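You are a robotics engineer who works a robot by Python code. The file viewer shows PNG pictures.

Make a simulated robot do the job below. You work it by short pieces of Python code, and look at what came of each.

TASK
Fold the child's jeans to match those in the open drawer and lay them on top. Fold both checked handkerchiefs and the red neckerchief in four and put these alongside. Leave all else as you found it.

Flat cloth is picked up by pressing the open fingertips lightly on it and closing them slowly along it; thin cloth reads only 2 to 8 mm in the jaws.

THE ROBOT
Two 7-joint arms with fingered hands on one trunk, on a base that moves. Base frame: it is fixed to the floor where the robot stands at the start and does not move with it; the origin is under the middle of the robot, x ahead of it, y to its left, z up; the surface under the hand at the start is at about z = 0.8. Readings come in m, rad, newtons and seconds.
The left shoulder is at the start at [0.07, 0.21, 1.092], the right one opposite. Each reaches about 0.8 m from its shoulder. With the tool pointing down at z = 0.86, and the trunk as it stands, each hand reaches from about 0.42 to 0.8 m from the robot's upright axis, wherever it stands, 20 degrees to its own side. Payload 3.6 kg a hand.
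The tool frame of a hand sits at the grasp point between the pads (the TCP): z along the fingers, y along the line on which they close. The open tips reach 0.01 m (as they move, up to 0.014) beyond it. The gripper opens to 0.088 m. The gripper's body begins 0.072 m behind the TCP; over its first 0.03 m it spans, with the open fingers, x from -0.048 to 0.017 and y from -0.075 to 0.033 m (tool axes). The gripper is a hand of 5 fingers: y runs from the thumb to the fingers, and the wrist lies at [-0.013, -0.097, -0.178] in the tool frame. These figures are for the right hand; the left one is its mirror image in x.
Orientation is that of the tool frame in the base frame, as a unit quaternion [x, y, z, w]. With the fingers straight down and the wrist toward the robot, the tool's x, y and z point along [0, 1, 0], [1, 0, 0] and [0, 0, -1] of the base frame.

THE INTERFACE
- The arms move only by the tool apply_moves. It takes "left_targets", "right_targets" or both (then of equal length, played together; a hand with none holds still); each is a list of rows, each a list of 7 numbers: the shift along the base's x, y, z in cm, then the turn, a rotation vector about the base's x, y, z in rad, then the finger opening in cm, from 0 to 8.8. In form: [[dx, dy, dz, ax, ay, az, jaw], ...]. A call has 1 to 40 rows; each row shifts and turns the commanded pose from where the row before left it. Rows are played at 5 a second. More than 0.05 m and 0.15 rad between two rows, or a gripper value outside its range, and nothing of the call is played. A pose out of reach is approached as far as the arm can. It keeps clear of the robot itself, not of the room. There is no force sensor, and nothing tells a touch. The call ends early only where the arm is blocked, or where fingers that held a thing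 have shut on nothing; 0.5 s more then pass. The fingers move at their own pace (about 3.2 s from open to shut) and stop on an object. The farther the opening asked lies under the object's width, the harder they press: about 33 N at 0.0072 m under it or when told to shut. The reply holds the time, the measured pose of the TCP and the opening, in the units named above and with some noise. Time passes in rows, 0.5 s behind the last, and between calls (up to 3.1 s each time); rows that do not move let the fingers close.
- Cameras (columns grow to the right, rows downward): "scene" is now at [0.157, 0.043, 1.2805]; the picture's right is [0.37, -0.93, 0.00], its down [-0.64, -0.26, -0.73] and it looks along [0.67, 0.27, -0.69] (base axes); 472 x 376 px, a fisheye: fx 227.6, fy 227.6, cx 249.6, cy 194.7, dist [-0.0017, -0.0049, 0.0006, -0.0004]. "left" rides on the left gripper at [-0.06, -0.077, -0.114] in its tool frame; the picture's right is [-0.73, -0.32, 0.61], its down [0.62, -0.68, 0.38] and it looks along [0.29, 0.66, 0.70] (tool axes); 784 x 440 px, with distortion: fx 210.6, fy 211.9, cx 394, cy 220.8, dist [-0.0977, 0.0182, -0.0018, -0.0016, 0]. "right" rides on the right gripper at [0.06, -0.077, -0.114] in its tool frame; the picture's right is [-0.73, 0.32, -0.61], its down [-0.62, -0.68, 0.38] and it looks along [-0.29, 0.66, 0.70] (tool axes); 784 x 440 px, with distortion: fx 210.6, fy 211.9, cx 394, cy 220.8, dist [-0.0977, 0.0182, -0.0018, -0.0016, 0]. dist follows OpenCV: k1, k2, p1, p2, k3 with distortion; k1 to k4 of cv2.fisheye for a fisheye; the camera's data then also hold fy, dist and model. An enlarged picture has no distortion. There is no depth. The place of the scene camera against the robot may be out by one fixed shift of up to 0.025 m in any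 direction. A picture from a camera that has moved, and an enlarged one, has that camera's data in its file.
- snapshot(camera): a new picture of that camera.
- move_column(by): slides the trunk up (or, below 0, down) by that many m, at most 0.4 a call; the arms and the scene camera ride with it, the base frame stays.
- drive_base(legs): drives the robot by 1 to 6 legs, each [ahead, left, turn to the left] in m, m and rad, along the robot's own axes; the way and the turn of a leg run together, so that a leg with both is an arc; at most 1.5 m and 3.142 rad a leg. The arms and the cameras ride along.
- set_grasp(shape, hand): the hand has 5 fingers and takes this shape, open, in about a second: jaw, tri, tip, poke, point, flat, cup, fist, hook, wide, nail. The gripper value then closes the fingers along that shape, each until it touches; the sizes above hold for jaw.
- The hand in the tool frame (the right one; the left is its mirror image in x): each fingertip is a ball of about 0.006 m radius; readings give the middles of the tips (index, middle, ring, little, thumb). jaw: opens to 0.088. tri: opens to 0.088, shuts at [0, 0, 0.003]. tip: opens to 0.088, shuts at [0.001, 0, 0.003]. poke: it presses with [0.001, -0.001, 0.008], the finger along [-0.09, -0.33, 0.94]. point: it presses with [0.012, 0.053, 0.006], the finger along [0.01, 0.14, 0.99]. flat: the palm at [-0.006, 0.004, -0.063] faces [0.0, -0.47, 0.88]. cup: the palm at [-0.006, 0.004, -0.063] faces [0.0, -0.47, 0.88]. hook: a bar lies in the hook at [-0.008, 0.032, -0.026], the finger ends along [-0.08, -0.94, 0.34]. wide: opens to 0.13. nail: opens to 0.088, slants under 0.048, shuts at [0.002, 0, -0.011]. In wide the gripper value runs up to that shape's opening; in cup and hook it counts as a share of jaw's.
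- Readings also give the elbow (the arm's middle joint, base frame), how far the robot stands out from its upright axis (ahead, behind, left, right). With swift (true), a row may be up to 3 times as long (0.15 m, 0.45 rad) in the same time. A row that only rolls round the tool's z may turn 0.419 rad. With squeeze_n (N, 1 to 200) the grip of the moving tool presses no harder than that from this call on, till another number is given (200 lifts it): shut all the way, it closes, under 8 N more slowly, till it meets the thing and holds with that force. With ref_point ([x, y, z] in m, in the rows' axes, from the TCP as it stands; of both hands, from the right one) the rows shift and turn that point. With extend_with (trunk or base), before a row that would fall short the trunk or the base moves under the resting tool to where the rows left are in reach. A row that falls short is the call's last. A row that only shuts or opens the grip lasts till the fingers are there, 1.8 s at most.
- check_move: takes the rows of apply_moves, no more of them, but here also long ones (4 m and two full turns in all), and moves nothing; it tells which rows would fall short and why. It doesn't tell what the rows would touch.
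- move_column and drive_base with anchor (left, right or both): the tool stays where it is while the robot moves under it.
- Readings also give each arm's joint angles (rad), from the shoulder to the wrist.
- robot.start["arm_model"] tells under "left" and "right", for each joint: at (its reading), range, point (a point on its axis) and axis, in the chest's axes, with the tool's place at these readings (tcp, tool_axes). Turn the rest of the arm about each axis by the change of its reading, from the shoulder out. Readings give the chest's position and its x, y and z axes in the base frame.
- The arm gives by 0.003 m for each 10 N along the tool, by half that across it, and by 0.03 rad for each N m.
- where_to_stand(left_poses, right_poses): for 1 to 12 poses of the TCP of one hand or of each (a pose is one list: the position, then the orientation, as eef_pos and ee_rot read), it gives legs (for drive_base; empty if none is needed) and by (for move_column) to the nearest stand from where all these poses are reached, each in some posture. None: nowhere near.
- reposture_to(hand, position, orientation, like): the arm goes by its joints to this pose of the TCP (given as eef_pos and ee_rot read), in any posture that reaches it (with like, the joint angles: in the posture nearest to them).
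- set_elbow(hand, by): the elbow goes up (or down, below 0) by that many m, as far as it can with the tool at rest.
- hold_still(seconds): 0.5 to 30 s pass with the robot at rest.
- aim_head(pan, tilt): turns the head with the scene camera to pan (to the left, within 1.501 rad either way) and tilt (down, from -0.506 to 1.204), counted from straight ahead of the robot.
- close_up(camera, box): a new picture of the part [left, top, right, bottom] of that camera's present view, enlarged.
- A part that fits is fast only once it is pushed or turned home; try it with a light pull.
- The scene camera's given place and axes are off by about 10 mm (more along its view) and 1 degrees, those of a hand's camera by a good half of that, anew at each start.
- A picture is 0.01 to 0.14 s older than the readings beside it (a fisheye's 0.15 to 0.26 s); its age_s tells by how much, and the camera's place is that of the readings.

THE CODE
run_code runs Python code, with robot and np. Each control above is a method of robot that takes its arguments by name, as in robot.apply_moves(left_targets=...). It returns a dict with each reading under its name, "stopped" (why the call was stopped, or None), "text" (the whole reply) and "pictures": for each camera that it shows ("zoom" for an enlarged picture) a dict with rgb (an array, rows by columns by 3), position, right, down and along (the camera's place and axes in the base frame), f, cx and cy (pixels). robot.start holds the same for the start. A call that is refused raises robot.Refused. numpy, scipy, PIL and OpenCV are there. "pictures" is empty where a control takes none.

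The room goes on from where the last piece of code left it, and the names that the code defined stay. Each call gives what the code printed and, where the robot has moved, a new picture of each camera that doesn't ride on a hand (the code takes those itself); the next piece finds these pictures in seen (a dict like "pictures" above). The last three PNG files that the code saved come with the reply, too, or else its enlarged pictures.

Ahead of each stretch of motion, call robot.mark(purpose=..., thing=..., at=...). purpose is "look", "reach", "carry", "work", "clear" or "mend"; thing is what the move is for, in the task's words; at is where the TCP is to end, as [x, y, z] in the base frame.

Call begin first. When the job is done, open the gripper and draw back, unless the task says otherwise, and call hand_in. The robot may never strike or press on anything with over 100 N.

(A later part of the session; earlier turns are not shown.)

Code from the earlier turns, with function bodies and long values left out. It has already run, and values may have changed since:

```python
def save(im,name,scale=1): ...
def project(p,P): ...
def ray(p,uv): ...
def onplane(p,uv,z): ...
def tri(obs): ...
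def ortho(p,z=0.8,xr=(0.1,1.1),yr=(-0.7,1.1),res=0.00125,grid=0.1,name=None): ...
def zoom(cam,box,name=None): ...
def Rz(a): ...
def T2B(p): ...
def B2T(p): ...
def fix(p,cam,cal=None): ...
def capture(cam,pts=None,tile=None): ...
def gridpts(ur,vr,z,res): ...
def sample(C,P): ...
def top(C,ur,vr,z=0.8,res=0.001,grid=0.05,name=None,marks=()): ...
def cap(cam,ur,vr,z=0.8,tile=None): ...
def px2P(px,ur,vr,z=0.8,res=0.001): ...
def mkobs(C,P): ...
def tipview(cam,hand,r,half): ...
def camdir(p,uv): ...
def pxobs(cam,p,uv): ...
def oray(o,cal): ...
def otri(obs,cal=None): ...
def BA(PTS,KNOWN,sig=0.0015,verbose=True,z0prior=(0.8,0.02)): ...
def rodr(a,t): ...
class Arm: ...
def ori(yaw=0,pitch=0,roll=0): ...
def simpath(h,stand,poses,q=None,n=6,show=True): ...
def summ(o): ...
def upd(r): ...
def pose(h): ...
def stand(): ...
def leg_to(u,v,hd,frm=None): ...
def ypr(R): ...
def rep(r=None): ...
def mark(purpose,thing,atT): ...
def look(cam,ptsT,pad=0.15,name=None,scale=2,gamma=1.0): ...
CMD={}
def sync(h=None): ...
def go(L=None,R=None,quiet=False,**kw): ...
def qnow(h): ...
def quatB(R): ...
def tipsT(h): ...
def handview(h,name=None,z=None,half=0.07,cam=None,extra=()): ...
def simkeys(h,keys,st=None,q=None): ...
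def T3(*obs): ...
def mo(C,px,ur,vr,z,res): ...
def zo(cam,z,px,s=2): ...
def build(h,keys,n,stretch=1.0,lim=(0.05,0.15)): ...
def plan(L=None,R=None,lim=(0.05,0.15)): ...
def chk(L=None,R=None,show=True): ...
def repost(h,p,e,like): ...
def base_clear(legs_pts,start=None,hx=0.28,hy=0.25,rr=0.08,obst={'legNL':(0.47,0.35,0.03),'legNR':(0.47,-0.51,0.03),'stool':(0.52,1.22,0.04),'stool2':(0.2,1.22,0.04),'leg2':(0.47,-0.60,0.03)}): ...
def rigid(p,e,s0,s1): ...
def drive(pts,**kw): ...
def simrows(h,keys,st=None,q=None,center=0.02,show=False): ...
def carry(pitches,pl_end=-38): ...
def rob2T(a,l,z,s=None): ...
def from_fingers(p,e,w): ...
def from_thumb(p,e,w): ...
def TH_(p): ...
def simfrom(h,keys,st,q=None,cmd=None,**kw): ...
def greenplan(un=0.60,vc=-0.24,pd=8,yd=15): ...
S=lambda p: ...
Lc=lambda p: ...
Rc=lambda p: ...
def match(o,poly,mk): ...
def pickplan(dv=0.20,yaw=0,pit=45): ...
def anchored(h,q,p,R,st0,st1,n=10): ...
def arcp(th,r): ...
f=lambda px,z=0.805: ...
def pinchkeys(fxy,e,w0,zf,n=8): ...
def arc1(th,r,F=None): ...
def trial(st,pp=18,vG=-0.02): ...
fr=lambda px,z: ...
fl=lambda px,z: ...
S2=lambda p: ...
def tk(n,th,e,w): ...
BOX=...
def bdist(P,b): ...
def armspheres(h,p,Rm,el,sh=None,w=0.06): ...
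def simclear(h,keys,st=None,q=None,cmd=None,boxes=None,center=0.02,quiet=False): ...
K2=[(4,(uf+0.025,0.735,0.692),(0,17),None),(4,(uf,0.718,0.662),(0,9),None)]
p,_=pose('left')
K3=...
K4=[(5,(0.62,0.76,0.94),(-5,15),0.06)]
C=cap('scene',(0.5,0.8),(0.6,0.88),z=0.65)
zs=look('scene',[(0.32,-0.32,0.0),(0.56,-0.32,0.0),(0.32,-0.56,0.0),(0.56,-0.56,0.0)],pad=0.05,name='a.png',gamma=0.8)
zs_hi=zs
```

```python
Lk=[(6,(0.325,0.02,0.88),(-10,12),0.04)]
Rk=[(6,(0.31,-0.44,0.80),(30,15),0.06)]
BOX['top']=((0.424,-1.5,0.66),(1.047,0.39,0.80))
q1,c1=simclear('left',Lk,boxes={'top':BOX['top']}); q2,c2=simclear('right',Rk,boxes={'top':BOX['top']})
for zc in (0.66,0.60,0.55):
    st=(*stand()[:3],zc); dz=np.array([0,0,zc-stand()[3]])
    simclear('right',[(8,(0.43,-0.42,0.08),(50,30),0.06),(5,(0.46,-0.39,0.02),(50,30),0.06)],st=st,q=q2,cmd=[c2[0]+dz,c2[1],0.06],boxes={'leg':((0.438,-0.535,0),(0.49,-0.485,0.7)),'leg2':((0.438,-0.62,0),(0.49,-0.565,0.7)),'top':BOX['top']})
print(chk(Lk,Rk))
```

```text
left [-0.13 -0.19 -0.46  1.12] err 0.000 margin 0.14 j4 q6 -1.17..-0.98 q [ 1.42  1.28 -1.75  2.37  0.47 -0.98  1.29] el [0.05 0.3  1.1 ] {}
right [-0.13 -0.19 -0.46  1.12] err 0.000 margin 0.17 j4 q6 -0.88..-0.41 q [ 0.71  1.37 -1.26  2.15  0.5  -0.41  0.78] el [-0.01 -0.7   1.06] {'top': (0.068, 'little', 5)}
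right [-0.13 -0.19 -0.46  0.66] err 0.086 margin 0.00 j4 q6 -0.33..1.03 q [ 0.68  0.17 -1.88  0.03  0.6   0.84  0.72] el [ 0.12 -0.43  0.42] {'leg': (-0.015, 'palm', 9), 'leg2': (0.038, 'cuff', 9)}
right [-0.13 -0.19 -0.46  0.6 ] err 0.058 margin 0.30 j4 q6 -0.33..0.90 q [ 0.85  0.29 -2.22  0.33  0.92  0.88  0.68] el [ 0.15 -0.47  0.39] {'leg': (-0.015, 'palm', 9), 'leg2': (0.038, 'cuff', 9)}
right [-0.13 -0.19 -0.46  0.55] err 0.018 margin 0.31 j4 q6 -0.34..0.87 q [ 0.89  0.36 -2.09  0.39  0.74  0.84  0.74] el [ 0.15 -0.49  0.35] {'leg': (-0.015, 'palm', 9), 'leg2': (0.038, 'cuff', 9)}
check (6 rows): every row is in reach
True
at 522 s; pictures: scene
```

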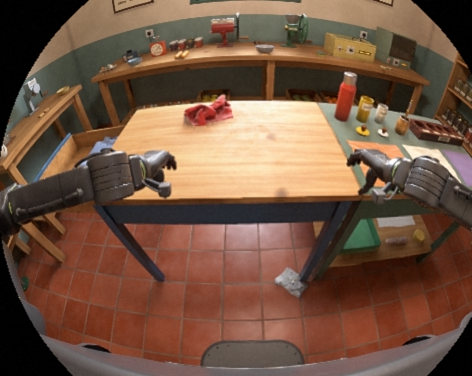

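```python
pts={'outer corner':((438,260),(1022,332)),'flap fold farR':((355,174),(1045,238)),'flap fold L':((157,387),(750,300)),'flap spine end':((190,472),(682,382)),'outer stripe edge':((322,375),(866,368)),'outer stripe fold':((262,290),(898,281)),'inner corner':((443,381),(921,430)),'inner stripe':((310,442),(795,413)),'near spine':((570,746),(665,798)),'near corner':((738,510),(990,662)),'cross':((490,524),(829,558)),'near stripe':((610,615),(823,695)),'ridge':((553,371),(998,466)),'leg':((583,432),(968,526))}
for k,(a,b) in pts.items(): print(k,T3(S(a),Rc(b)))
```

```text
outer corner (array([ 0.503, -0.445,  0.009]), array([1.3, 1.3]))
flap fold farR (array([ 0.537, -0.42 ,  0.005]), array([1.2, 1.2]))
flap fold L (array([ 0.46 , -0.339,  0.004]), array([1.2, 1.2]))
flap spine end (array([ 0.427, -0.346,  0.015]), array([1., 1.]))
outer stripe edge (array([ 0.467, -0.401, -0.007]), array([0.4, 0.4]))
outer stripe fold (array([ 0.494, -0.381,  0.003]), array([0.4, 0.4]))
inner corner (array([ 0.456, -0.441,  0.013]), array([0., 0.]))
inner stripe (array([ 0.441, -0.392,  0.   ]), array([0.7, 0.7]))
near spine (array([ 0.338, -0.468,  0.001]), array([0.5, 0.5]))
near corner (array([ 0.411, -0.538,  0.008]), array([0.2, 0.2]))
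cross (array([ 0.41 , -0.451,  0.005]), array([1.1, 1.1]))
near stripe (array([ 0.38 , -0.49 , -0.002]), array([0., 0.]))
ridge (array([ 0.461, -0.481,  0.008]), array([0.6, 0.6]))
leg (array([ 0.442, -0.49 ,  0.001]), array([0.5, 0.5]))
at 522 s; pictures: none, as the robot has not moved
```

```python
FB={'leg':((0.438,-0.535,0),(0.49,-0.485,0.7)),'leg2':((0.438,-0.62,0),(0.49,-0.565,0.7)),'top':BOX['top']}
for yaw in (46,20,-44):
    Rk=[(6,(0.31,-0.44,0.84),(max(min(yaw,20),-10),5),0.06)]
    q2,c2=simclear('right',Rk,quiet=True)
    for zc in (0.62,0.55,0.48):
        st=(*stand()[:3],zc); dz=np.array([0,0,zc-stand()[3]])
        print(yaw,end=' ');simclear('right',[(8,(0.34,-0.47,0.06),(yaw,0),0.05),(5,(0.345,-0.475,0.008),(yaw,0),0.05),(8,(0.32,-0.44,0.26),(yaw*0.5,0),0.0)],st=st,q=q2,cmd=[c2[0]+dz,c2[1],0.06],boxes=FB)
```

```text
46 right [-0.13 -0.19 -0.46  0.62] err 0.000 margin 0.32 j4 q6 -0.76..-0.15 q [ 0.81  1.2  -1.32  2.03  0.71 -0.74  0.68] el [ 0.04 -0.68  0.53] {'leg': (0.031, 'little', 12), 'leg2': (0.072, 'palm', 12)}
46 right [-0.13 -0.19 -0.46  0.55] err 0.000 margin 0.31 j4 q6 -0.86..-0.30 q [ 0.99  1.28 -1.32  2.16  0.89 -0.86  0.64] el [ 0.03 -0.69  0.49] {'leg': (0.031, 'little', 12), 'leg2': (0.072, 'palm', 12)}
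46 right [-0.13 -0.19 -0.46  0.48] err 0.000 margin 0.29 j4 q6 -1.01..-0.43 q [ 1.09  1.31 -1.2   2.22  1.09 -1.01  0.58] el [ 0.03 -0.7   0.44] {'leg': (0.031, 'little', 12), 'leg2': (0.072, 'palm', 12)}
20 right [-0.13 -0.19 -0.46  0.62] err 0.000 margin 0.31 j4 q6 -0.94..-0.11 q [ 0.63  1.14 -1.11  2.08  0.54 -0.94  0.93] el [ 0.03 -0.67  0.51] {'leg': (0.037, 'little', 12), 'leg2': (0.07, 'little', 12)}
20 right [-0.13 -0.19 -0.46  0.55] err 0.000 margin 0.30 j4 q6 -1.05..-0.32 q [ 0.81  1.22 -1.13  2.21  0.72 -1.05  0.91] el [ 0.03 -0.69  0.47] {'leg': (0.037, 'little', 12), 'leg2': (0.07, 'little', 12)}
20 right [-0.13 -0.19 -0.46  0.48] err 0.000 margin 0.24 j6 q6 -1.18..-0.48 q [ 1.    1.26 -1.1   2.27  0.92 -1.18  0.87] el [ 0.04 -0.69  0.43] {'leg': (0.037, 'little', 12), 'leg2': (0.07, 'little', 12)}
-44 right [-0.13 -0.19 -0.46  0.62] err 0.000 margin 0.04 j6 q6 -1.38..-0.97 q [ 0.81  1.03 -1.33  2.11  0.37 -1.38  1.58] el [ 0.07 -0.65  0.5 ] {'leg': (0.073, 'palm', 12)}
-44 right [-0.13 -0.19 -0.46  0.55] err 0.000 margin 0.00 j6 q6 -1.41..-1.17 q [ 1.29  1.1  -1.67  2.24  0.6  -1.41  1.67] el [ 0.09 -0.67  0.5 ] {'leg': (0.073, 'palm', 12)}
-44 right [-0.13 -0.19 -0.46  0.48] err 0.000 margin 0.00 j6 q6 -1.41..-1.25 q [ 1.75  1.1  -1.94  2.3   0.84 -1.41  1.69] el [ 0.09 -0.67  0.5 ] {'leg': (0.073, 'palm', 12)}
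at 522 s; pictures: none, as the robot has not moved
```

```python
Lk=[(5,(0.325,0.02,0.88),(-10,12),0.05)]
Rk=[(5,(0.31,-0.45,0.80),(25,5),0.055)]
assert chk(Lk,Rk)
mark('mend','white checked handkerchief',(0.345,-0.475,0.01))
go(Lk,Rk)
r=upd(robot.move_column(by=-0.4)); print(r.get('stopped'))
if not r.get('stopped'):
    r=upd(robot.move_column(by=-0.165)); print(r.get('stopped'))
wl,wr=CMD['left'][2],CMD['right'][2]; sync(); CMD['left'][2]=wl; CMD['right'][2]=wr
rep()
zs=look('scene',[(0.30,-0.38,0.0),(0.46,-0.38,0.0),(0.30,-0.56,0.0),(0.46,-0.56,0.0)],pad=0.05,name='a.png',gamma=0.8)
zr=look('right',[(0.30,-0.38,0.0),(0.46,-0.38,0.0),(0.30,-0.56,0.0),(0.46,-0.56,0.0)],pad=0.05,name='b.png',gamma=0.8)
```

```text
check (5 rows): every row is in reach
left dev mm [ 0.6  0.9 -0.3] deg [-0.2 -0.1  0.2]
right dev mm [ 0.1  0.  -0.5] deg [ 0.1 -0.2  0.1]
left [0.3256 0.0209 0.8797] [-9.7 12.1 -0.2] w 0.0507 q [ 1.4   1.3  -1.73  2.38  0.47 -0.98  1.29] elbow [0.05 0.3  1.1 ]
right [ 0.3101 -0.45    0.7995] [25.1  5.2 -0. ] w 0.0575 q [ 0.76  1.33 -1.22  2.16  0.73 -0.66  0.66] elbow [ 0.   -0.7   1.05]
stand [-0.134 -0.194 -0.458  1.118] t 523.3
None
None
left [0.325  0.0213 0.3157] [-9.7 12.1 -0.2] w 0.0507 q [ 1.43  1.3  -1.76  2.38  0.48 -0.98  1.3 ] elbow [0.05 0.3  0.53]
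right [ 0.3094 -0.4498  0.2355] [25.   5.2 -0. ] w 0.0575 q [ 0.79  1.34 -1.25  2.16  0.73 -0.66  0.67] elbow [ 0.01 -0.7   0.49]
stand [-0.134 -0.194 -0.458  0.553] t 531.0
at 531 s; pictures: scene, a.png, b.png
```

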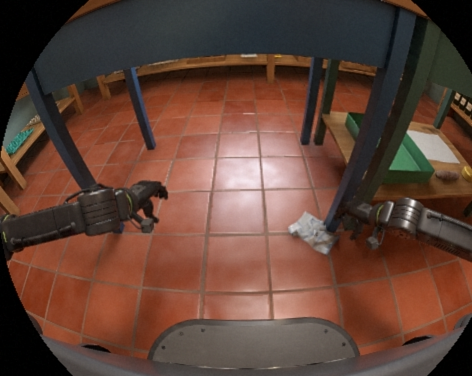

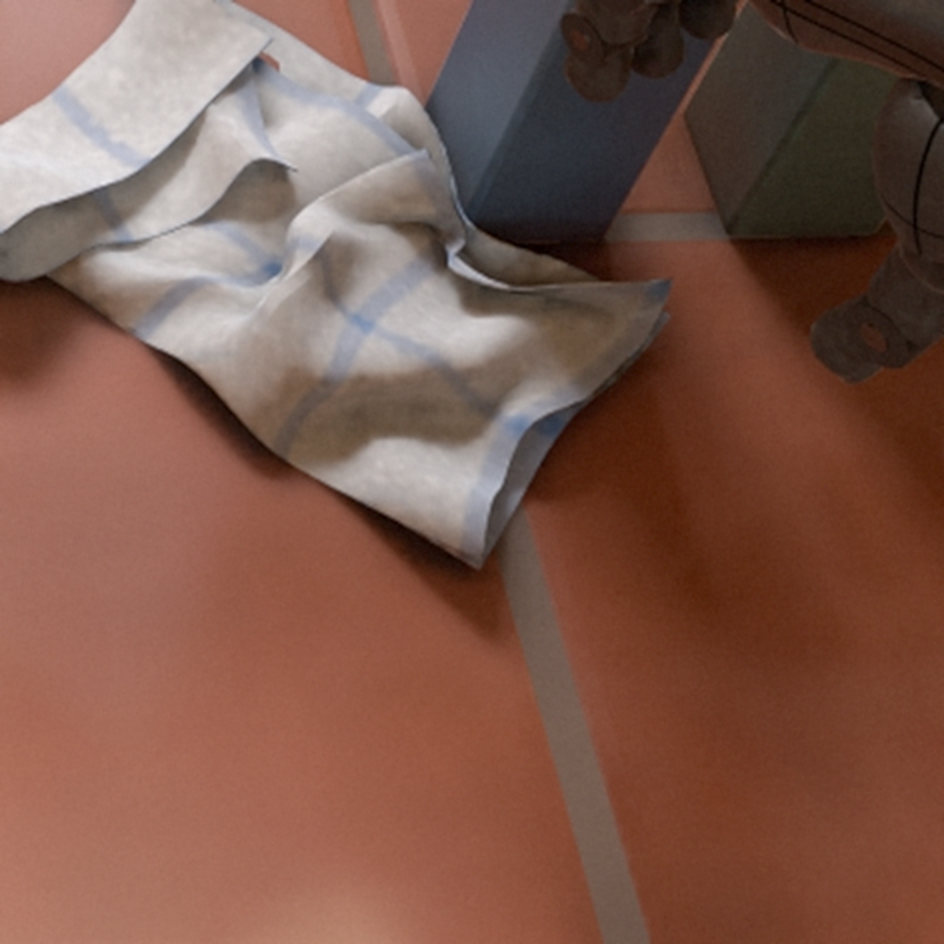

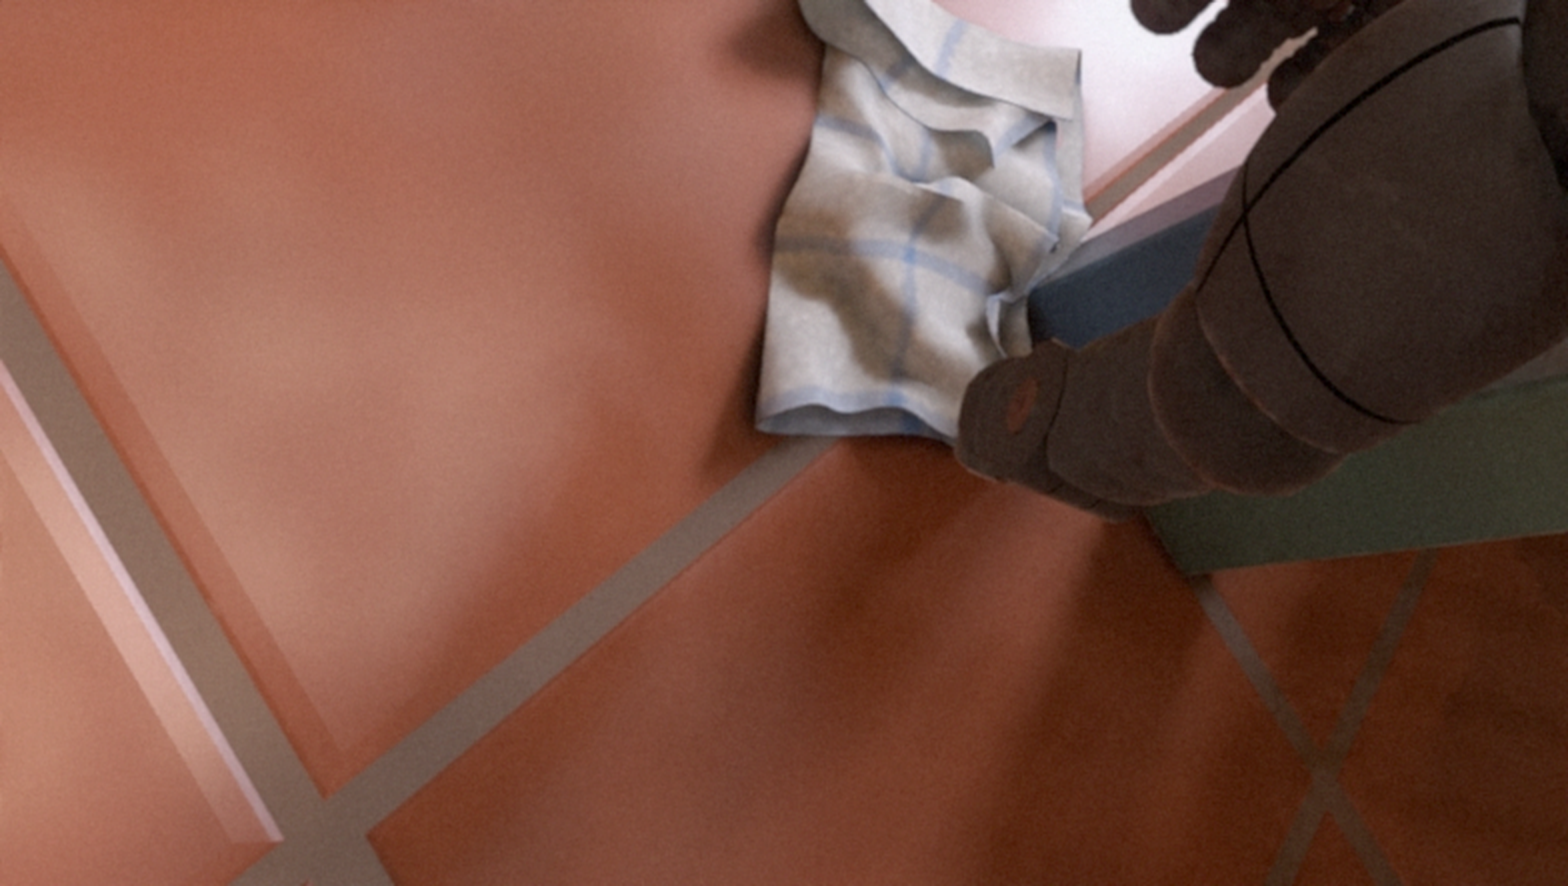

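```python
pts={'spine corner':((480,568),(757,429)),'bottom stripe':((552,432),(912,431)),'top stripe':((522,428),(898,403)),'cross':((361,323),(909,255)),'spine stripe':((283,453),(775,245)),'outer corner':((272,42),(1073,119)),'inner corner':((297,170),(993,168)),'green leg':((722,236),(1143,512))}
for k,(a,b) in pts.items(): print(k,T3(S(a),Rc(b)))
print(match(Rc((810,404)),[(487,540),(492,500),(505,480),(515,450),(530,428)],S))
print(match(Rc((830,435)),[(480,568),(520,505),(545,455),(570,425)],S))
print('corner hi',T3(zo('scene',zs_hi,(570,746)),Rc((757,429))))
print('near corner',T3(zo('scene',zs_hi,(738,510)),S((671,282))))
C=cap('right',(0.28,0.48),(-0.58,-0.38),z=0.005)
top(C,(0.28,0.48),(-0.58,-0.38),z=0.006,res=0.00025,grid=0.02,name='a.png')
```

```text
spine corner (array([ 0.336, -0.467,  0.007]), array([0.1, 0.1]))
bottom stripe (array([ 0.38 , -0.5  , -0.001]), array([0.7, 0.7]))
top stripe (array([ 0.376, -0.488,  0.008]), array([0.6, 0.6]))
cross (array([ 0.406, -0.45 ,  0.013]), array([0.1, 0.1]))
spine stripe (array([ 0.371, -0.422,  0.007]), array([0.2, 0.2]))
outer corner (array([ 0.495, -0.442,  0.023]), array([1., 1.]))
inner corner (array([ 0.453, -0.441,  0.019]), array([0.1, 0.1]))
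green leg (array([ 0.509, -0.625, -0.109]), array([3.9, 3.9]))
(array([ 0.348, -0.469,  0.02 ]), array([0.1, 0.1]))
(array([ 0.354, -0.482,  0.006]), array([0.1, 0.1]))
corner hi (array([ 0.337, -0.467,  0.006]), array([0., 0.]))
near corner (array([ 0.404, -0.53 ,  0.034]), array([1.4, 1.4]))
at 531 s; pictures: a.png
```

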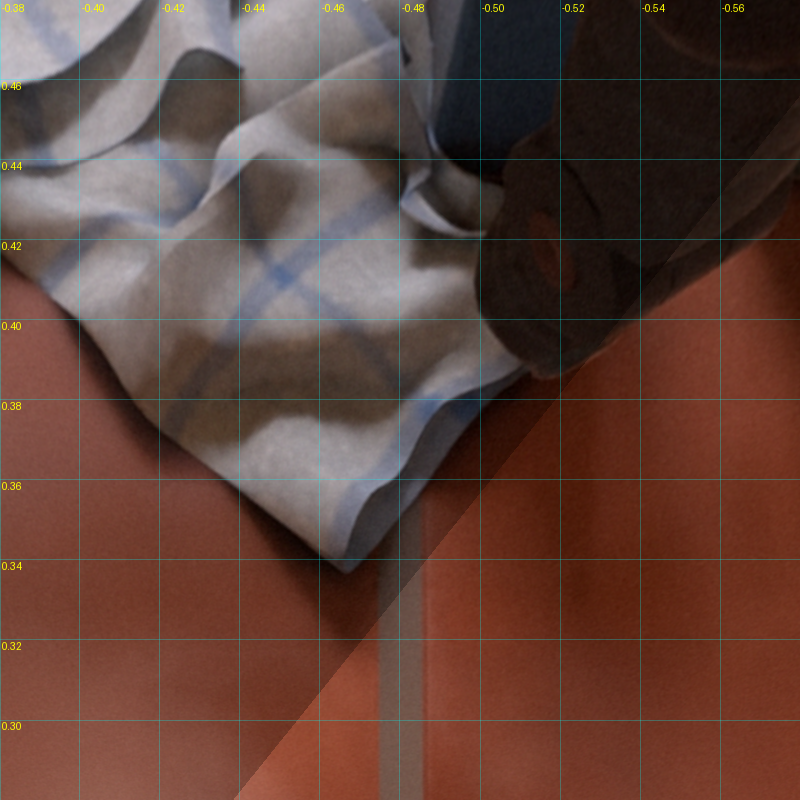

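```python
cW=np.array([0.336,-0.467]); ds=np.array([0.8,-0.6]); dl=np.array([0.6,0.8]); eF=(53,0)
f=cW+0.019*ds+0.034*dl
w0=0.040
P0=from_fingers((f[0],f[1],0),eF,w0); P0[2]=0.0078
P1=from_fingers((f[0],f[1],0),eF,0.0); P1[2]=0.0075
print(P0,P1)
Ra=[(7,P0+[0,0,0.045],eF,w0),(3,P0+[0,0,0.012],eF,w0),(3,P0,eF,w0)]
Rb=[(9,P1,eF,0.0),(2,None,None,None)]
Rc_=[(4,P1+[-0.005,0,0.04],eF,None),(8,(0.31,-0.45,0.27),(30,5),None)]
simclear('right',Ra+Rb+Rc_,boxes=FB)
assert chk(None,Ra+Rb+Rc_)
mark('mend','white checked handkerchief',P0)
go(None,Ra)
_=handview('right','a.png',z=0.0,half=0.06)
print(tipsT('right').round(4))
```

```text
[ 0.35595281 -0.47196452  0.0078    ] [ 0.36798911 -0.45599181  0.0075    ]
right [-0.13 -0.19 -0.46  0.55] err 0.000 margin 0.33 j4 q6 -0.66..-0.41 q [ 0.98  1.38 -1.34  2.18  0.97 -0.66  0.46] el [ 0.   -0.7   0.51] {'leg': (0.025, 'little', 20), 'leg2': (0.063, 'palm', 15)}
check (36 rows): every row is in reach
right dev mm [0.2 0.7 2.5] deg [ 0.1 -0.2  0. ]
left [0.325  0.0215 0.3147] [-9.7 12.2 -0.3] w 0.0507 q [ 1.43  1.29 -1.76  2.38  0.47 -0.98  1.3 ] elbow [0.05 0.3  0.53]
right [ 0.3561 -0.4712  0.0103] [53.   0.2 -0.1] w 0.0403 q [ 0.64  0.78 -1.26  1.07  1.92 -0.52 -1.21] elbow [ 0.08 -0.6   0.37]
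stand [-0.134 -0.194 -0.458  0.554] t 534.0
[[ 0.367  -0.4484  0.0074]
 [ 0.379  -0.4559  0.0073]
 [ 0.3902 -0.4641  0.0109]
 [ 0.4014 -0.4702  0.0204]
 [ 0.34   -0.4934  0.0089]]
at 534 s; pictures: scene, a.png
```

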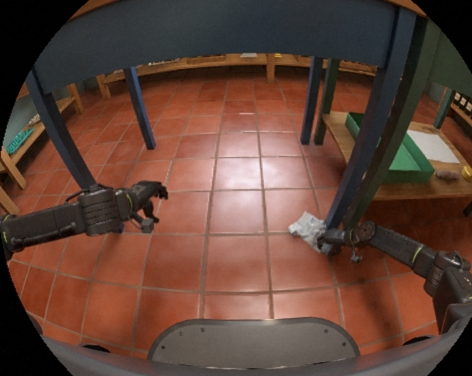

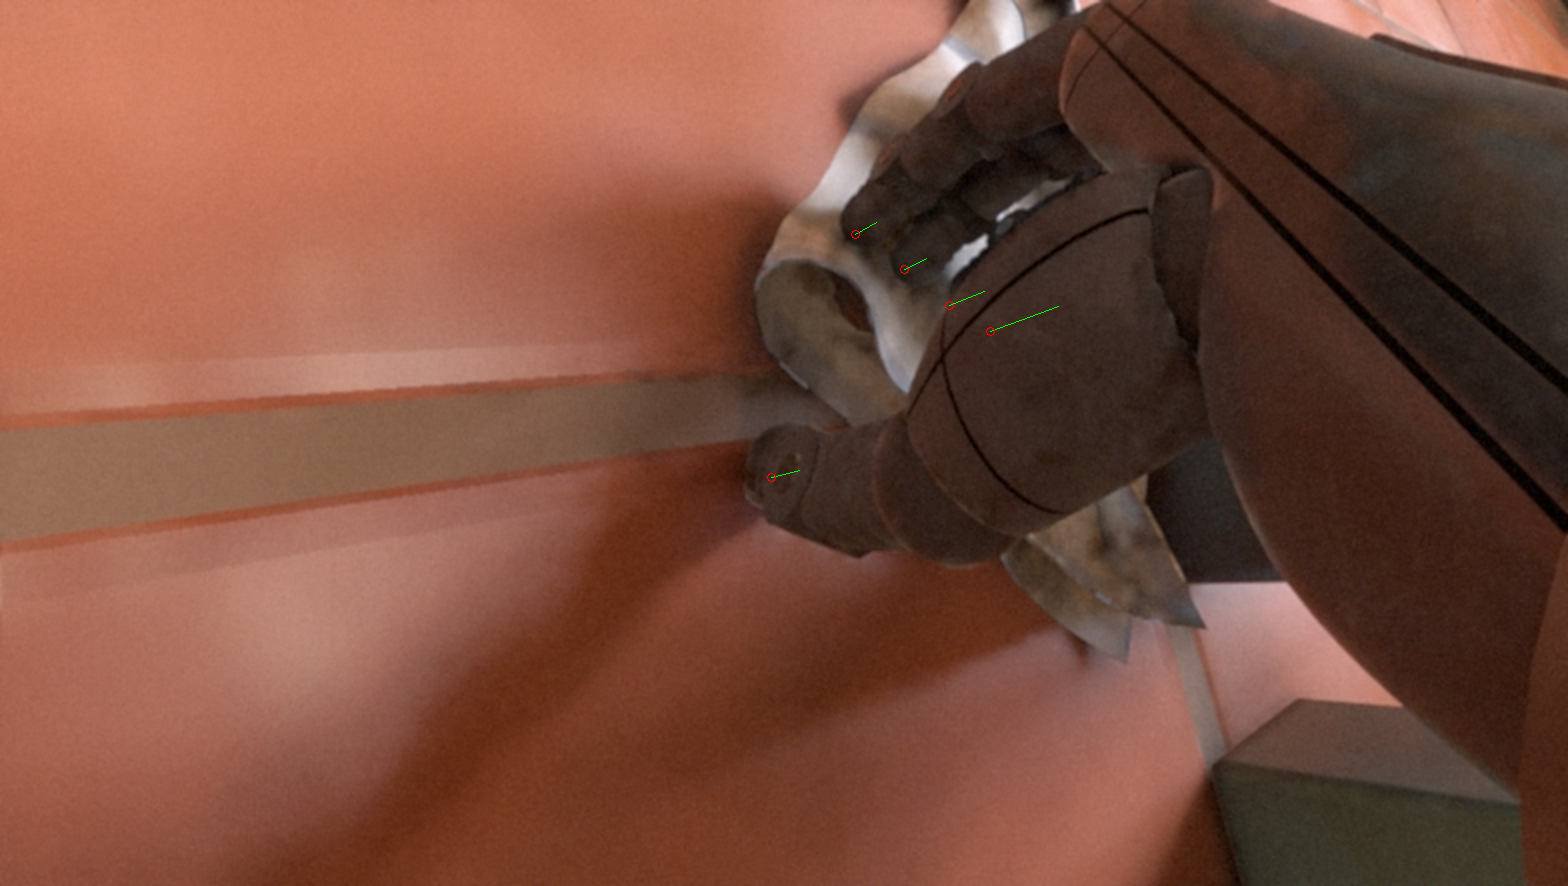

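```python
eF2=(53,5)
Pa=from_fingers((f[0],f[1],0.0048),eF2,w0); Pb=from_fingers((f[0],f[1],0.0045),(53,6),0.0)
print(Pa,Pb)
Rb=[(2,Pa,eF2,w0),(9,Pb,(53,6),0.0),(2,None,None,None)]
assert chk(None,Rb)
go(None,Rb,squeeze_n=10)
_=handview('right','a.png',z=0.0,half=0.05)
zs=look('scene',[(0.30,-0.38,0.0),(0.46,-0.38,0.0),(0.30,-0.56,0.0),(0.46,-0.56,0.0)],pad=0.05,name='b.png',gamma=0.7)
print(tipsT('right').round(4))
```

```text
[ 0.35584451 -0.47210825  0.00572177] [ 0.36780759 -0.4562327   0.0070553 ]
check (13 rows): every row is in reach
right dev mm [ 0.7 -0.4  1.4] deg [-0.2  0.  -0. ]
left [0.3251 0.0216 0.3148] [-9.7 12.1 -0.2] w 0.0507 q [ 1.43  1.29 -1.76  2.38  0.47 -0.98  1.3 ] elbow [0.05 0.3  0.53]
right [ 0.3685 -0.4567  0.0085] [53.   5.8 -0.1] w 0.0146 q [ 0.6   0.72 -1.18  1.    2.08 -0.53 -1.42] elbow [ 0.08 -0.59  0.36]
stand [-0.134 -0.194 -0.458  0.553] t 537.3
[[ 0.3707 -0.4457  0.0076]
 [ 0.3818 -0.4544  0.0073]
 [ 0.3922 -0.4627  0.009 ]
 [ 0.4021 -0.471   0.02  ]
 [ 0.3643 -0.4615  0.0083]]
at 537 s; pictures: scene, a.png, b.png
```

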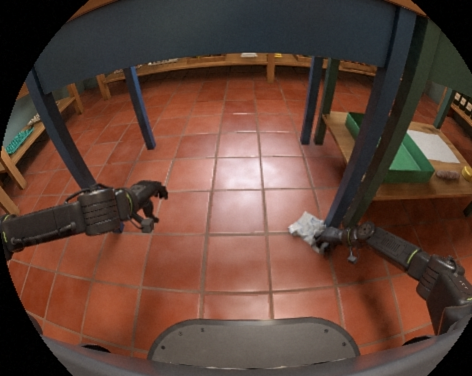

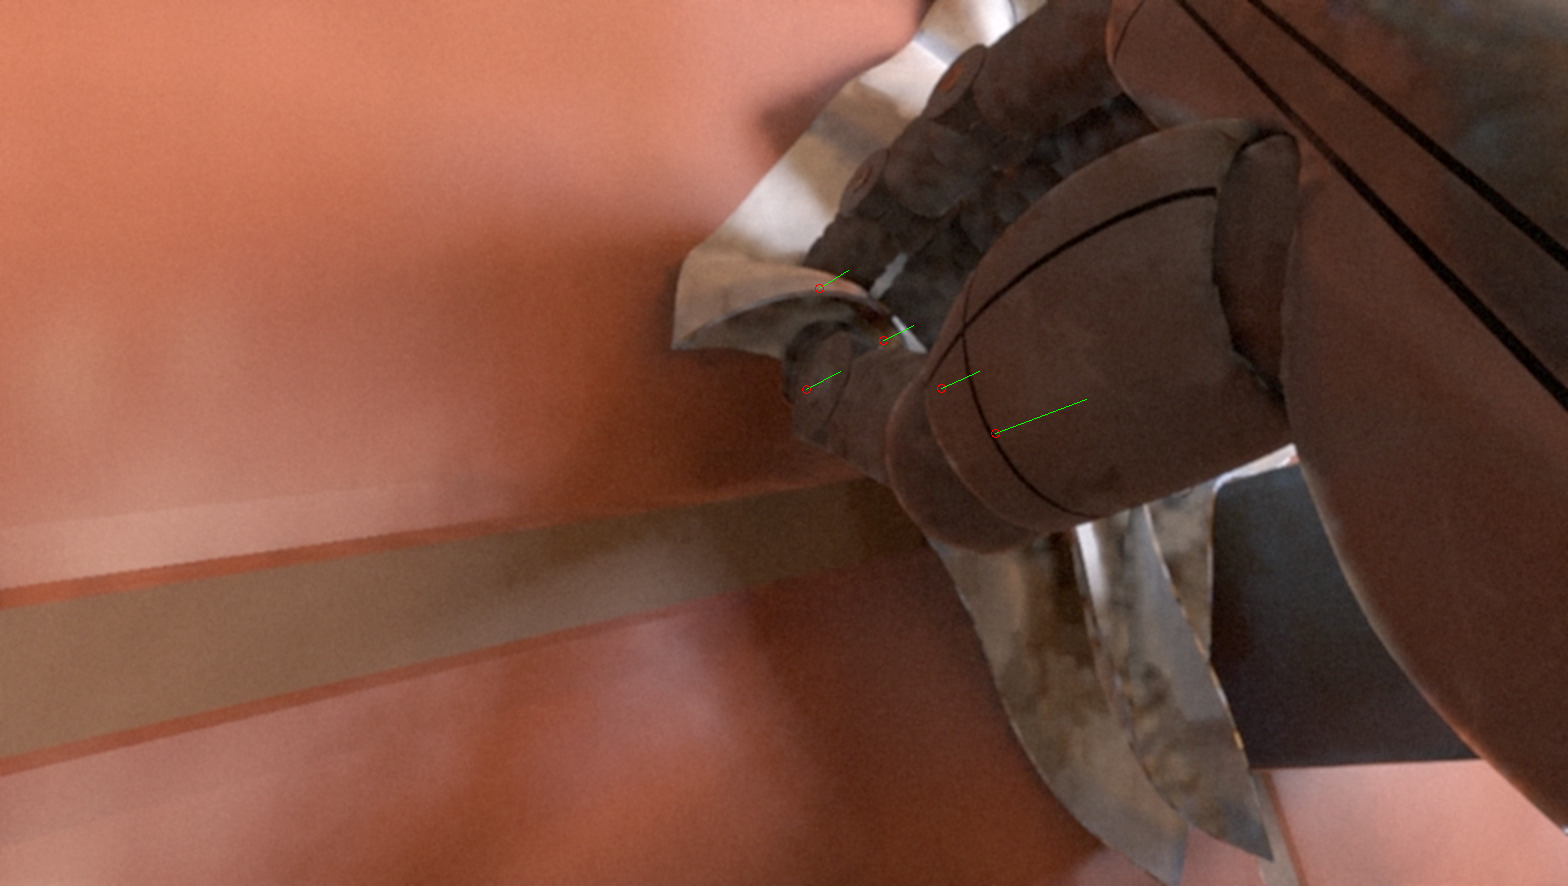

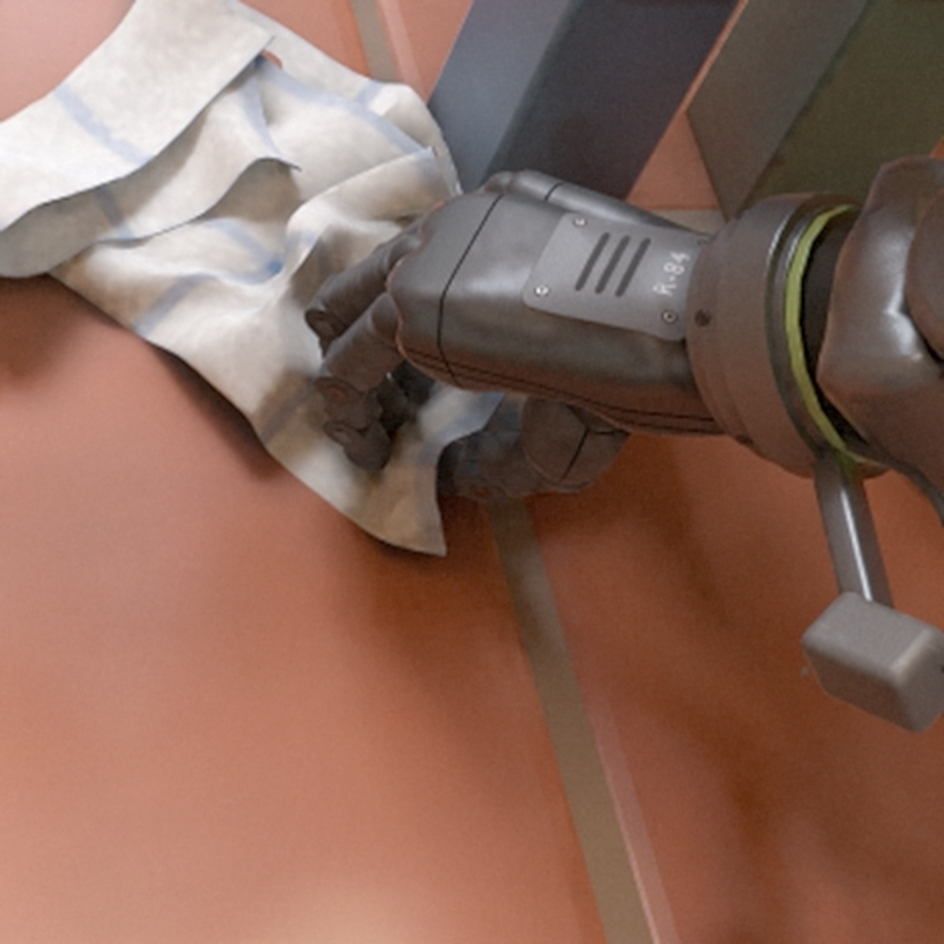

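```python
Rc_=[(3,Pb+[-0.004,0.003,0.025],(53,5),None),(5,(0.345,-0.43,0.12),(42,3),None),(6,(0.315,-0.42,0.27),(20,3),None)]
assert chk(None,Rc_)
mark('mend','white checked handkerchief',Rc_[-1][1])
go(None,Rc_)
p,_=pose('right')
zs=look('scene',[p+[-0.05,-0.1,0.02],p+[0.08,0.1,0.02],p+[-0.05,0.1,-0.25],p+[0.05,-0.1,-0.25]],pad=0.05,name='b.png',gamma=0.7)
zr=look('right',[p+[-0.03,-0.08,0.02],p+[0.08,0.08,0.02],p+[-0.03,0.08,-0.25],p+[0.05,-0.08,-0.25]],pad=0.05,name='a.png',gamma=0.7)
```

```text
check (14 rows): every row is in reach
right dev mm [-0.1  0.4 -0.8] deg [-0.   0.1  0.2]
left [0.3251 0.0214 0.3147] [-9.7 12.1 -0.2] w 0.0507 q [ 1.43  1.29 -1.76  2.38  0.47 -0.98  1.3 ] elbow [0.05 0.3  0.53]
right [ 0.3149 -0.4196  0.2692] [20.2  2.9 -0. ] w 0.0065 q [ 0.9   1.25 -1.23  2.24  0.74 -0.92  0.8 ] elbow [ 0.03 -0.69  0.48]
stand [-0.134 -0.194 -0.458  0.554] t 541.4
at 543 s; pictures: scene, b.png, a.png
```

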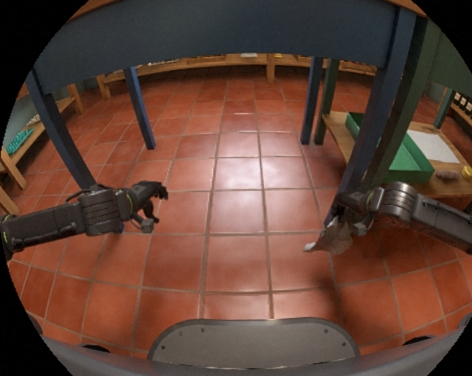

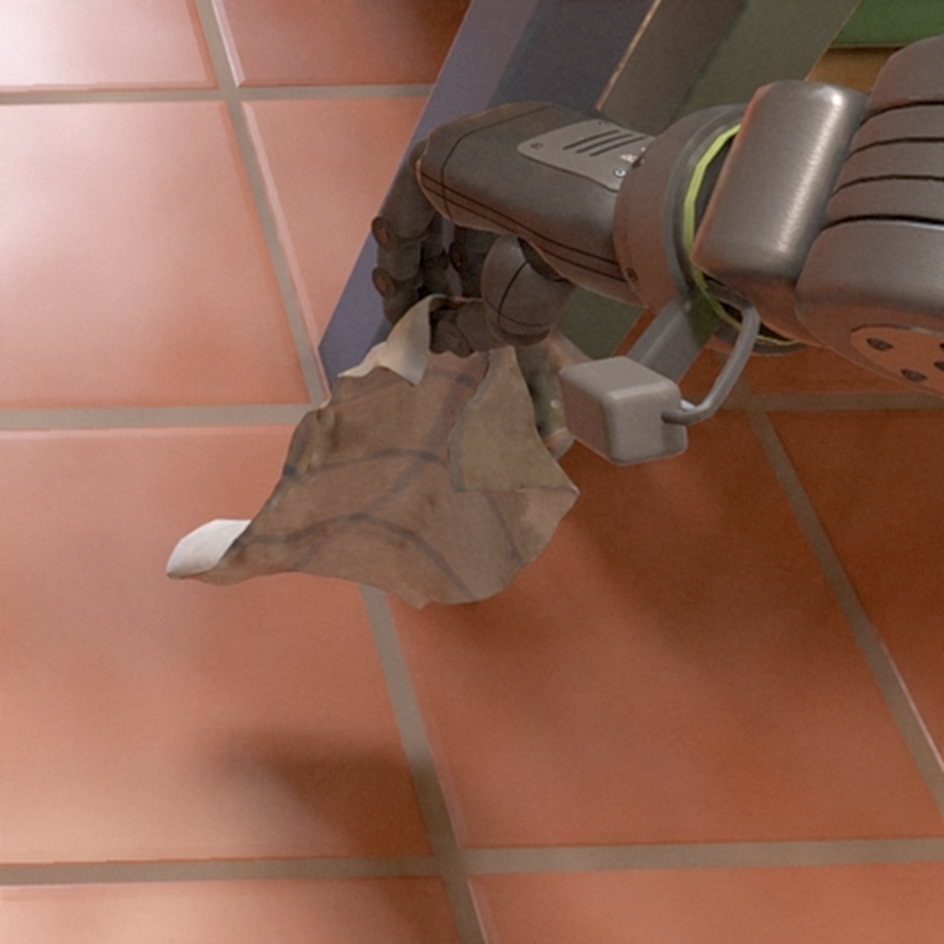

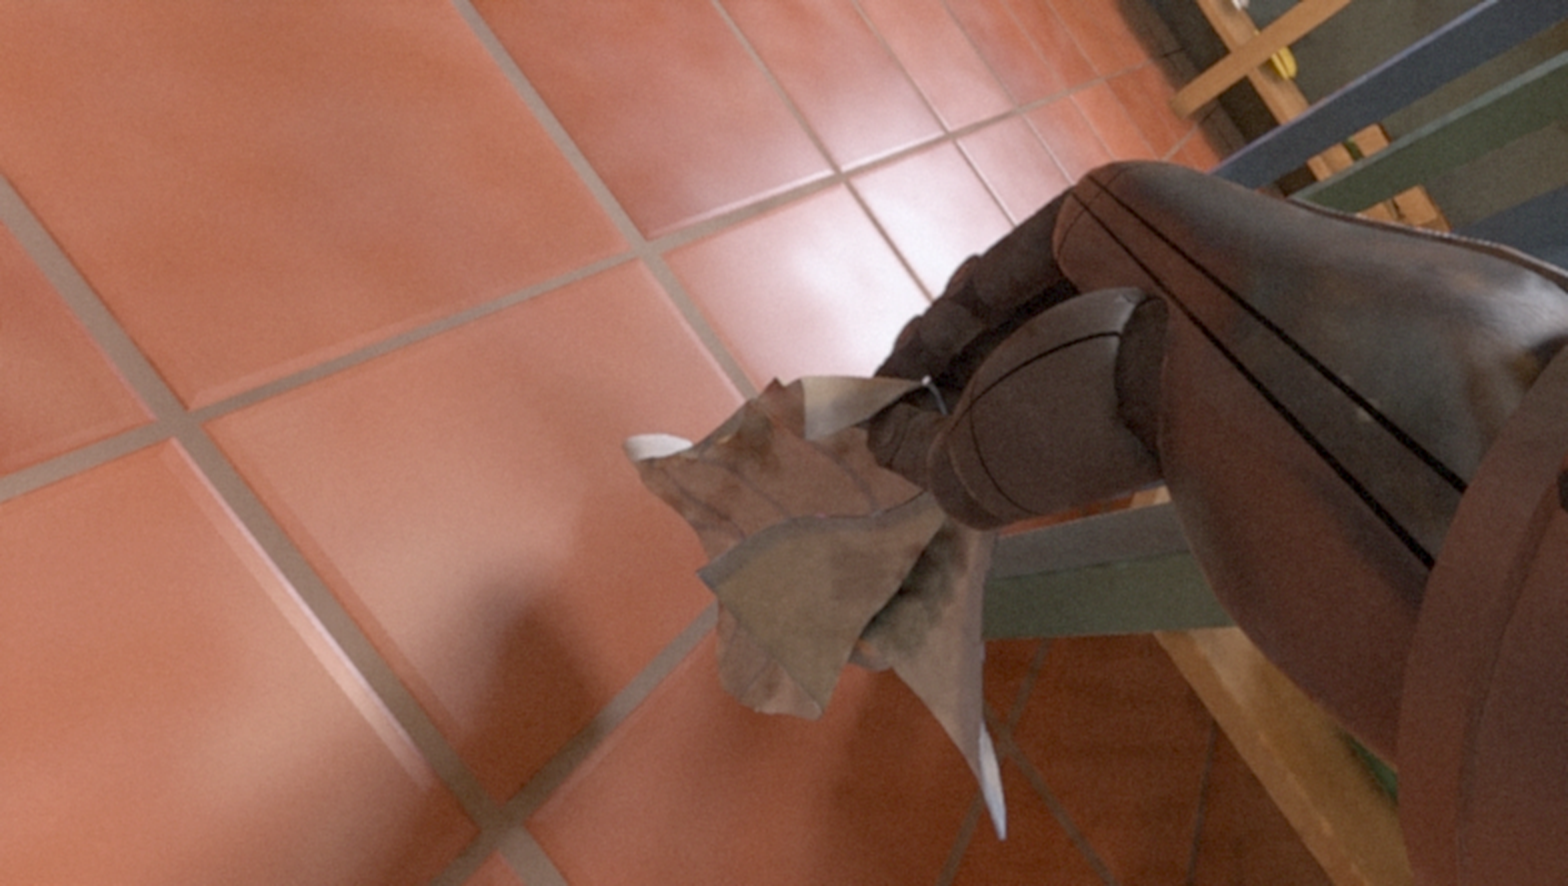

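```python
mark('mend','white checked handkerchief',(0.315,-0.42,0.85))
r=upd(robot.move_column(by=0.4)); print(r.get('stopped'))
if not r.get('stopped'):
    r=upd(robot.move_column(by=0.175)); print(r.get('stopped'))
wl,wr=CMD['left'][2],CMD['right'][2]; sync(); CMD['left'][2]=wl; CMD['right'][2]=wr
rep()
p,_=pose('right')
zs=look('scene',[p+[-0.05,-0.1,0.02],p+[0.08,0.1,0.02],p+[-0.05,0.1,-0.25],p+[0.05,-0.1,-0.25]],pad=0.05,name='b.png',gamma=0.8)
zr=look('right',[p+[-0.03,-0.08,0.02],p+[0.08,0.08,0.02],p+[-0.03,0.08,-0.25],p+[0.05,-0.08,-0.25]],pad=0.05,name='a.png',gamma=0.8)
def after(c1,st):
    s0=stand(); d=Rz(np.radians(st[2]-s0[2])); return [np.array([st[0],st[1],st[3]])+d@(c1[0]-np.array([s0[0],s0[1],s0[3]])),d@c1[1],c1[2]]
TB={'top':BOX['top']}
Rup=[(5,(0.34,-0.41,1.0),(15,8),None),(5,(0.48,-0.36,1.09),(5,15),None)]
Lup=[(10,(0.35,0.08,0.95),(-10,25),0.06)]
q2,c2=simclear('right',Rup,boxes=TB); q1,c1=simclear('left',Lup,boxes=TB)
for st in [(-0.05,0.10,0,stand()[3]),(-0.07,0.10,0,stand()[3])]:
  for ve in (0.10,0.15,0.2):
    print(ve)
    simclear('right',[(6,(0.66,ve-0.11,1.06),(-5,20),None),(10,(0.41,ve,0.83),(-5,30),None)],st=st,q=q2,cmd=after(c2,st),boxes=TB)
    simclear('left',[tk(8,(0.35,ve-0.04,0.75),(-5,55),0.086),tk(4,(0.41,ve-0.04,0.75),(-5,55),0.086),tk(8,(0.41,ve-0.04,0.8),(-5,48),0.0),(8,(0.5,ve,1.08),(-5,20),0.0)],st=st,q=q1,cmd=after(c1,st),boxes=TB)
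```

```text
None
None
left [0.3251 0.0212 0.8886] [-9.7 12.1 -0.2] w 0.0507 q [ 1.43  1.29 -1.76  2.38  0.46 -0.98  1.3 ] elbow [0.05 0.3  1.11]
right [ 0.3161 -0.4197  0.8424] [20.2  2.8  0. ] w 0.0065 q [ 0.94  1.25 -1.28  2.24  0.74 -0.91  0.81] elbow [ 0.03 -0.69  1.06]
stand [-0.134 -0.194 -0.458  1.128] t 552.0
right [-0.13 -0.19 -0.46  1.13] err 0.000 margin 0.08 j6 q6 -1.33..-0.95 q [ 1.58  0.77 -1.25  1.77  0.95 -1.31  0.89] el [ 0.17 -0.6   1.14] {}
left [-0.13 -0.19 -0.46  1.13] err 0.000 margin 0.14 j4 q6 -0.96..-0.72 q [ 1.45  1.52 -1.68  2.35  0.4  -0.72  1.23] el [-0.02  0.32  1.12] {}
0.1
right [-0.05  0.1   0.    1.13] err 0.017 margin 0.00 j3 q6 -1.41..-1.19 q [ 1.98 -0.33 -2.57  2.04  0.73 -1.41  2.84] el [0.29 0.   1.22] {'top': (0.053, 'little', 15)}
left [-0.05  0.1   0.    1.13] err 0.076 margin 0.00 j2 q6 -1.41..-0.79 q [ 0.56 -0.4  -0.33  1.95 -0.41 -1.41  0.09] el [0.19 0.18 0.91] {'top': (0.024, 'little', 21)}
0.15
right [-0.05  0.1   0.    1.13] err 0.011 margin 0.00 j2 q6 -1.41..-1.22 q [ 1.93 -0.4  -2.52  1.91  0.77 -1.41  2.78] el [0.28 0.02 1.2 ] {'top': (0.053, 'little', 15)}
left [-0.05  0.1   0.    1.13] err 0.079 margin 0.00 j2 q6 -1.41..-0.79 q [ 0.53 -0.4  -0.21  2.03 -0.37 -1.41 -0.04] el [0.18 0.18 0.9 ] {'top': (0.024, 'little', 18)}
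0.2
right [-0.05  0.1   0.    1.13] err 0.022 margin 0.00 j2 q6 -1.41..-1.23 q [ 1.86 -0.4  -2.42  1.77  0.78 -1.41  2.62] el [0.29 0.03 1.19] {'top': (0.053, 'little', 15)}
left [-0.05  0.1   0.    1.13] err 0.000 margin 0.00 j6 q6 -1.41..-0.78 q [ 1.86  0.76 -1.62  2.08  0.87 -1.3   1.35] el [0.25 0.5  1.2 ] {'top': (0.024, 'little', 16)}
0.1
right [-0.07  0.1   0.    1.13] err 0.012 margin 0.00 j3 q6 -1.41..-1.14 q [ 1.93 -0.26 -2.57  1.98  0.66 -1.41  2.77] el [ 0.28 -0.02  1.21] {'top': (0.053, 'little', 15)}
left [-0.07  0.1   0.    1.13] err 0.069 margin 0.00 j2 q6 -1.41..-0.79 q [ 0.64 -0.4  -0.28  1.86 -0.39 -1.41  0.1 ] el [0.19 0.18 0.92] {'top': (0.024, 'little', 20)}
0.15
right [-0.07  0.1   0.    1.13] err 0.001 margin 0.00 j2 q6 -1.41..-1.17 q [ 1.91 -0.4  -2.54  1.86  0.76 -1.41  2.75] el [0.27 0.02 1.2 ] {'top': (0.053, 'little', 15)}
left [-0.07  0.1   0.    1.13] err 0.071 margin 0.00 j2 q6 -1.41..-0.79 q [ 0.61 -0.4  -0.17  1.94 -0.36 -1.41 -0.04] el [0.18 0.18 0.92] {'top': (0.024, 'little', 18)}
0.2
right [-0.07  0.1   0.    1.13] err 0.011 margin 0.00 j2 q6 -1.41..-1.17 q [ 1.83 -0.4  -2.44  1.71  0.77 -1.41  2.59] el [0.27 0.03 1.18] {'top': (0.053, 'little', 15)}
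left [-0.07  0.1   0.    1.13] err 0.000 margin 0.00 j6 q6 -1.41..-0.78 q [ 1.64  0.73 -1.37  2.    0.8  -1.38  1.2 ] el [0.24 0.49 1.15] {'top': (0.024, 'little', 16)}
at 552 s; pictures: scene, b.png, a.png
```

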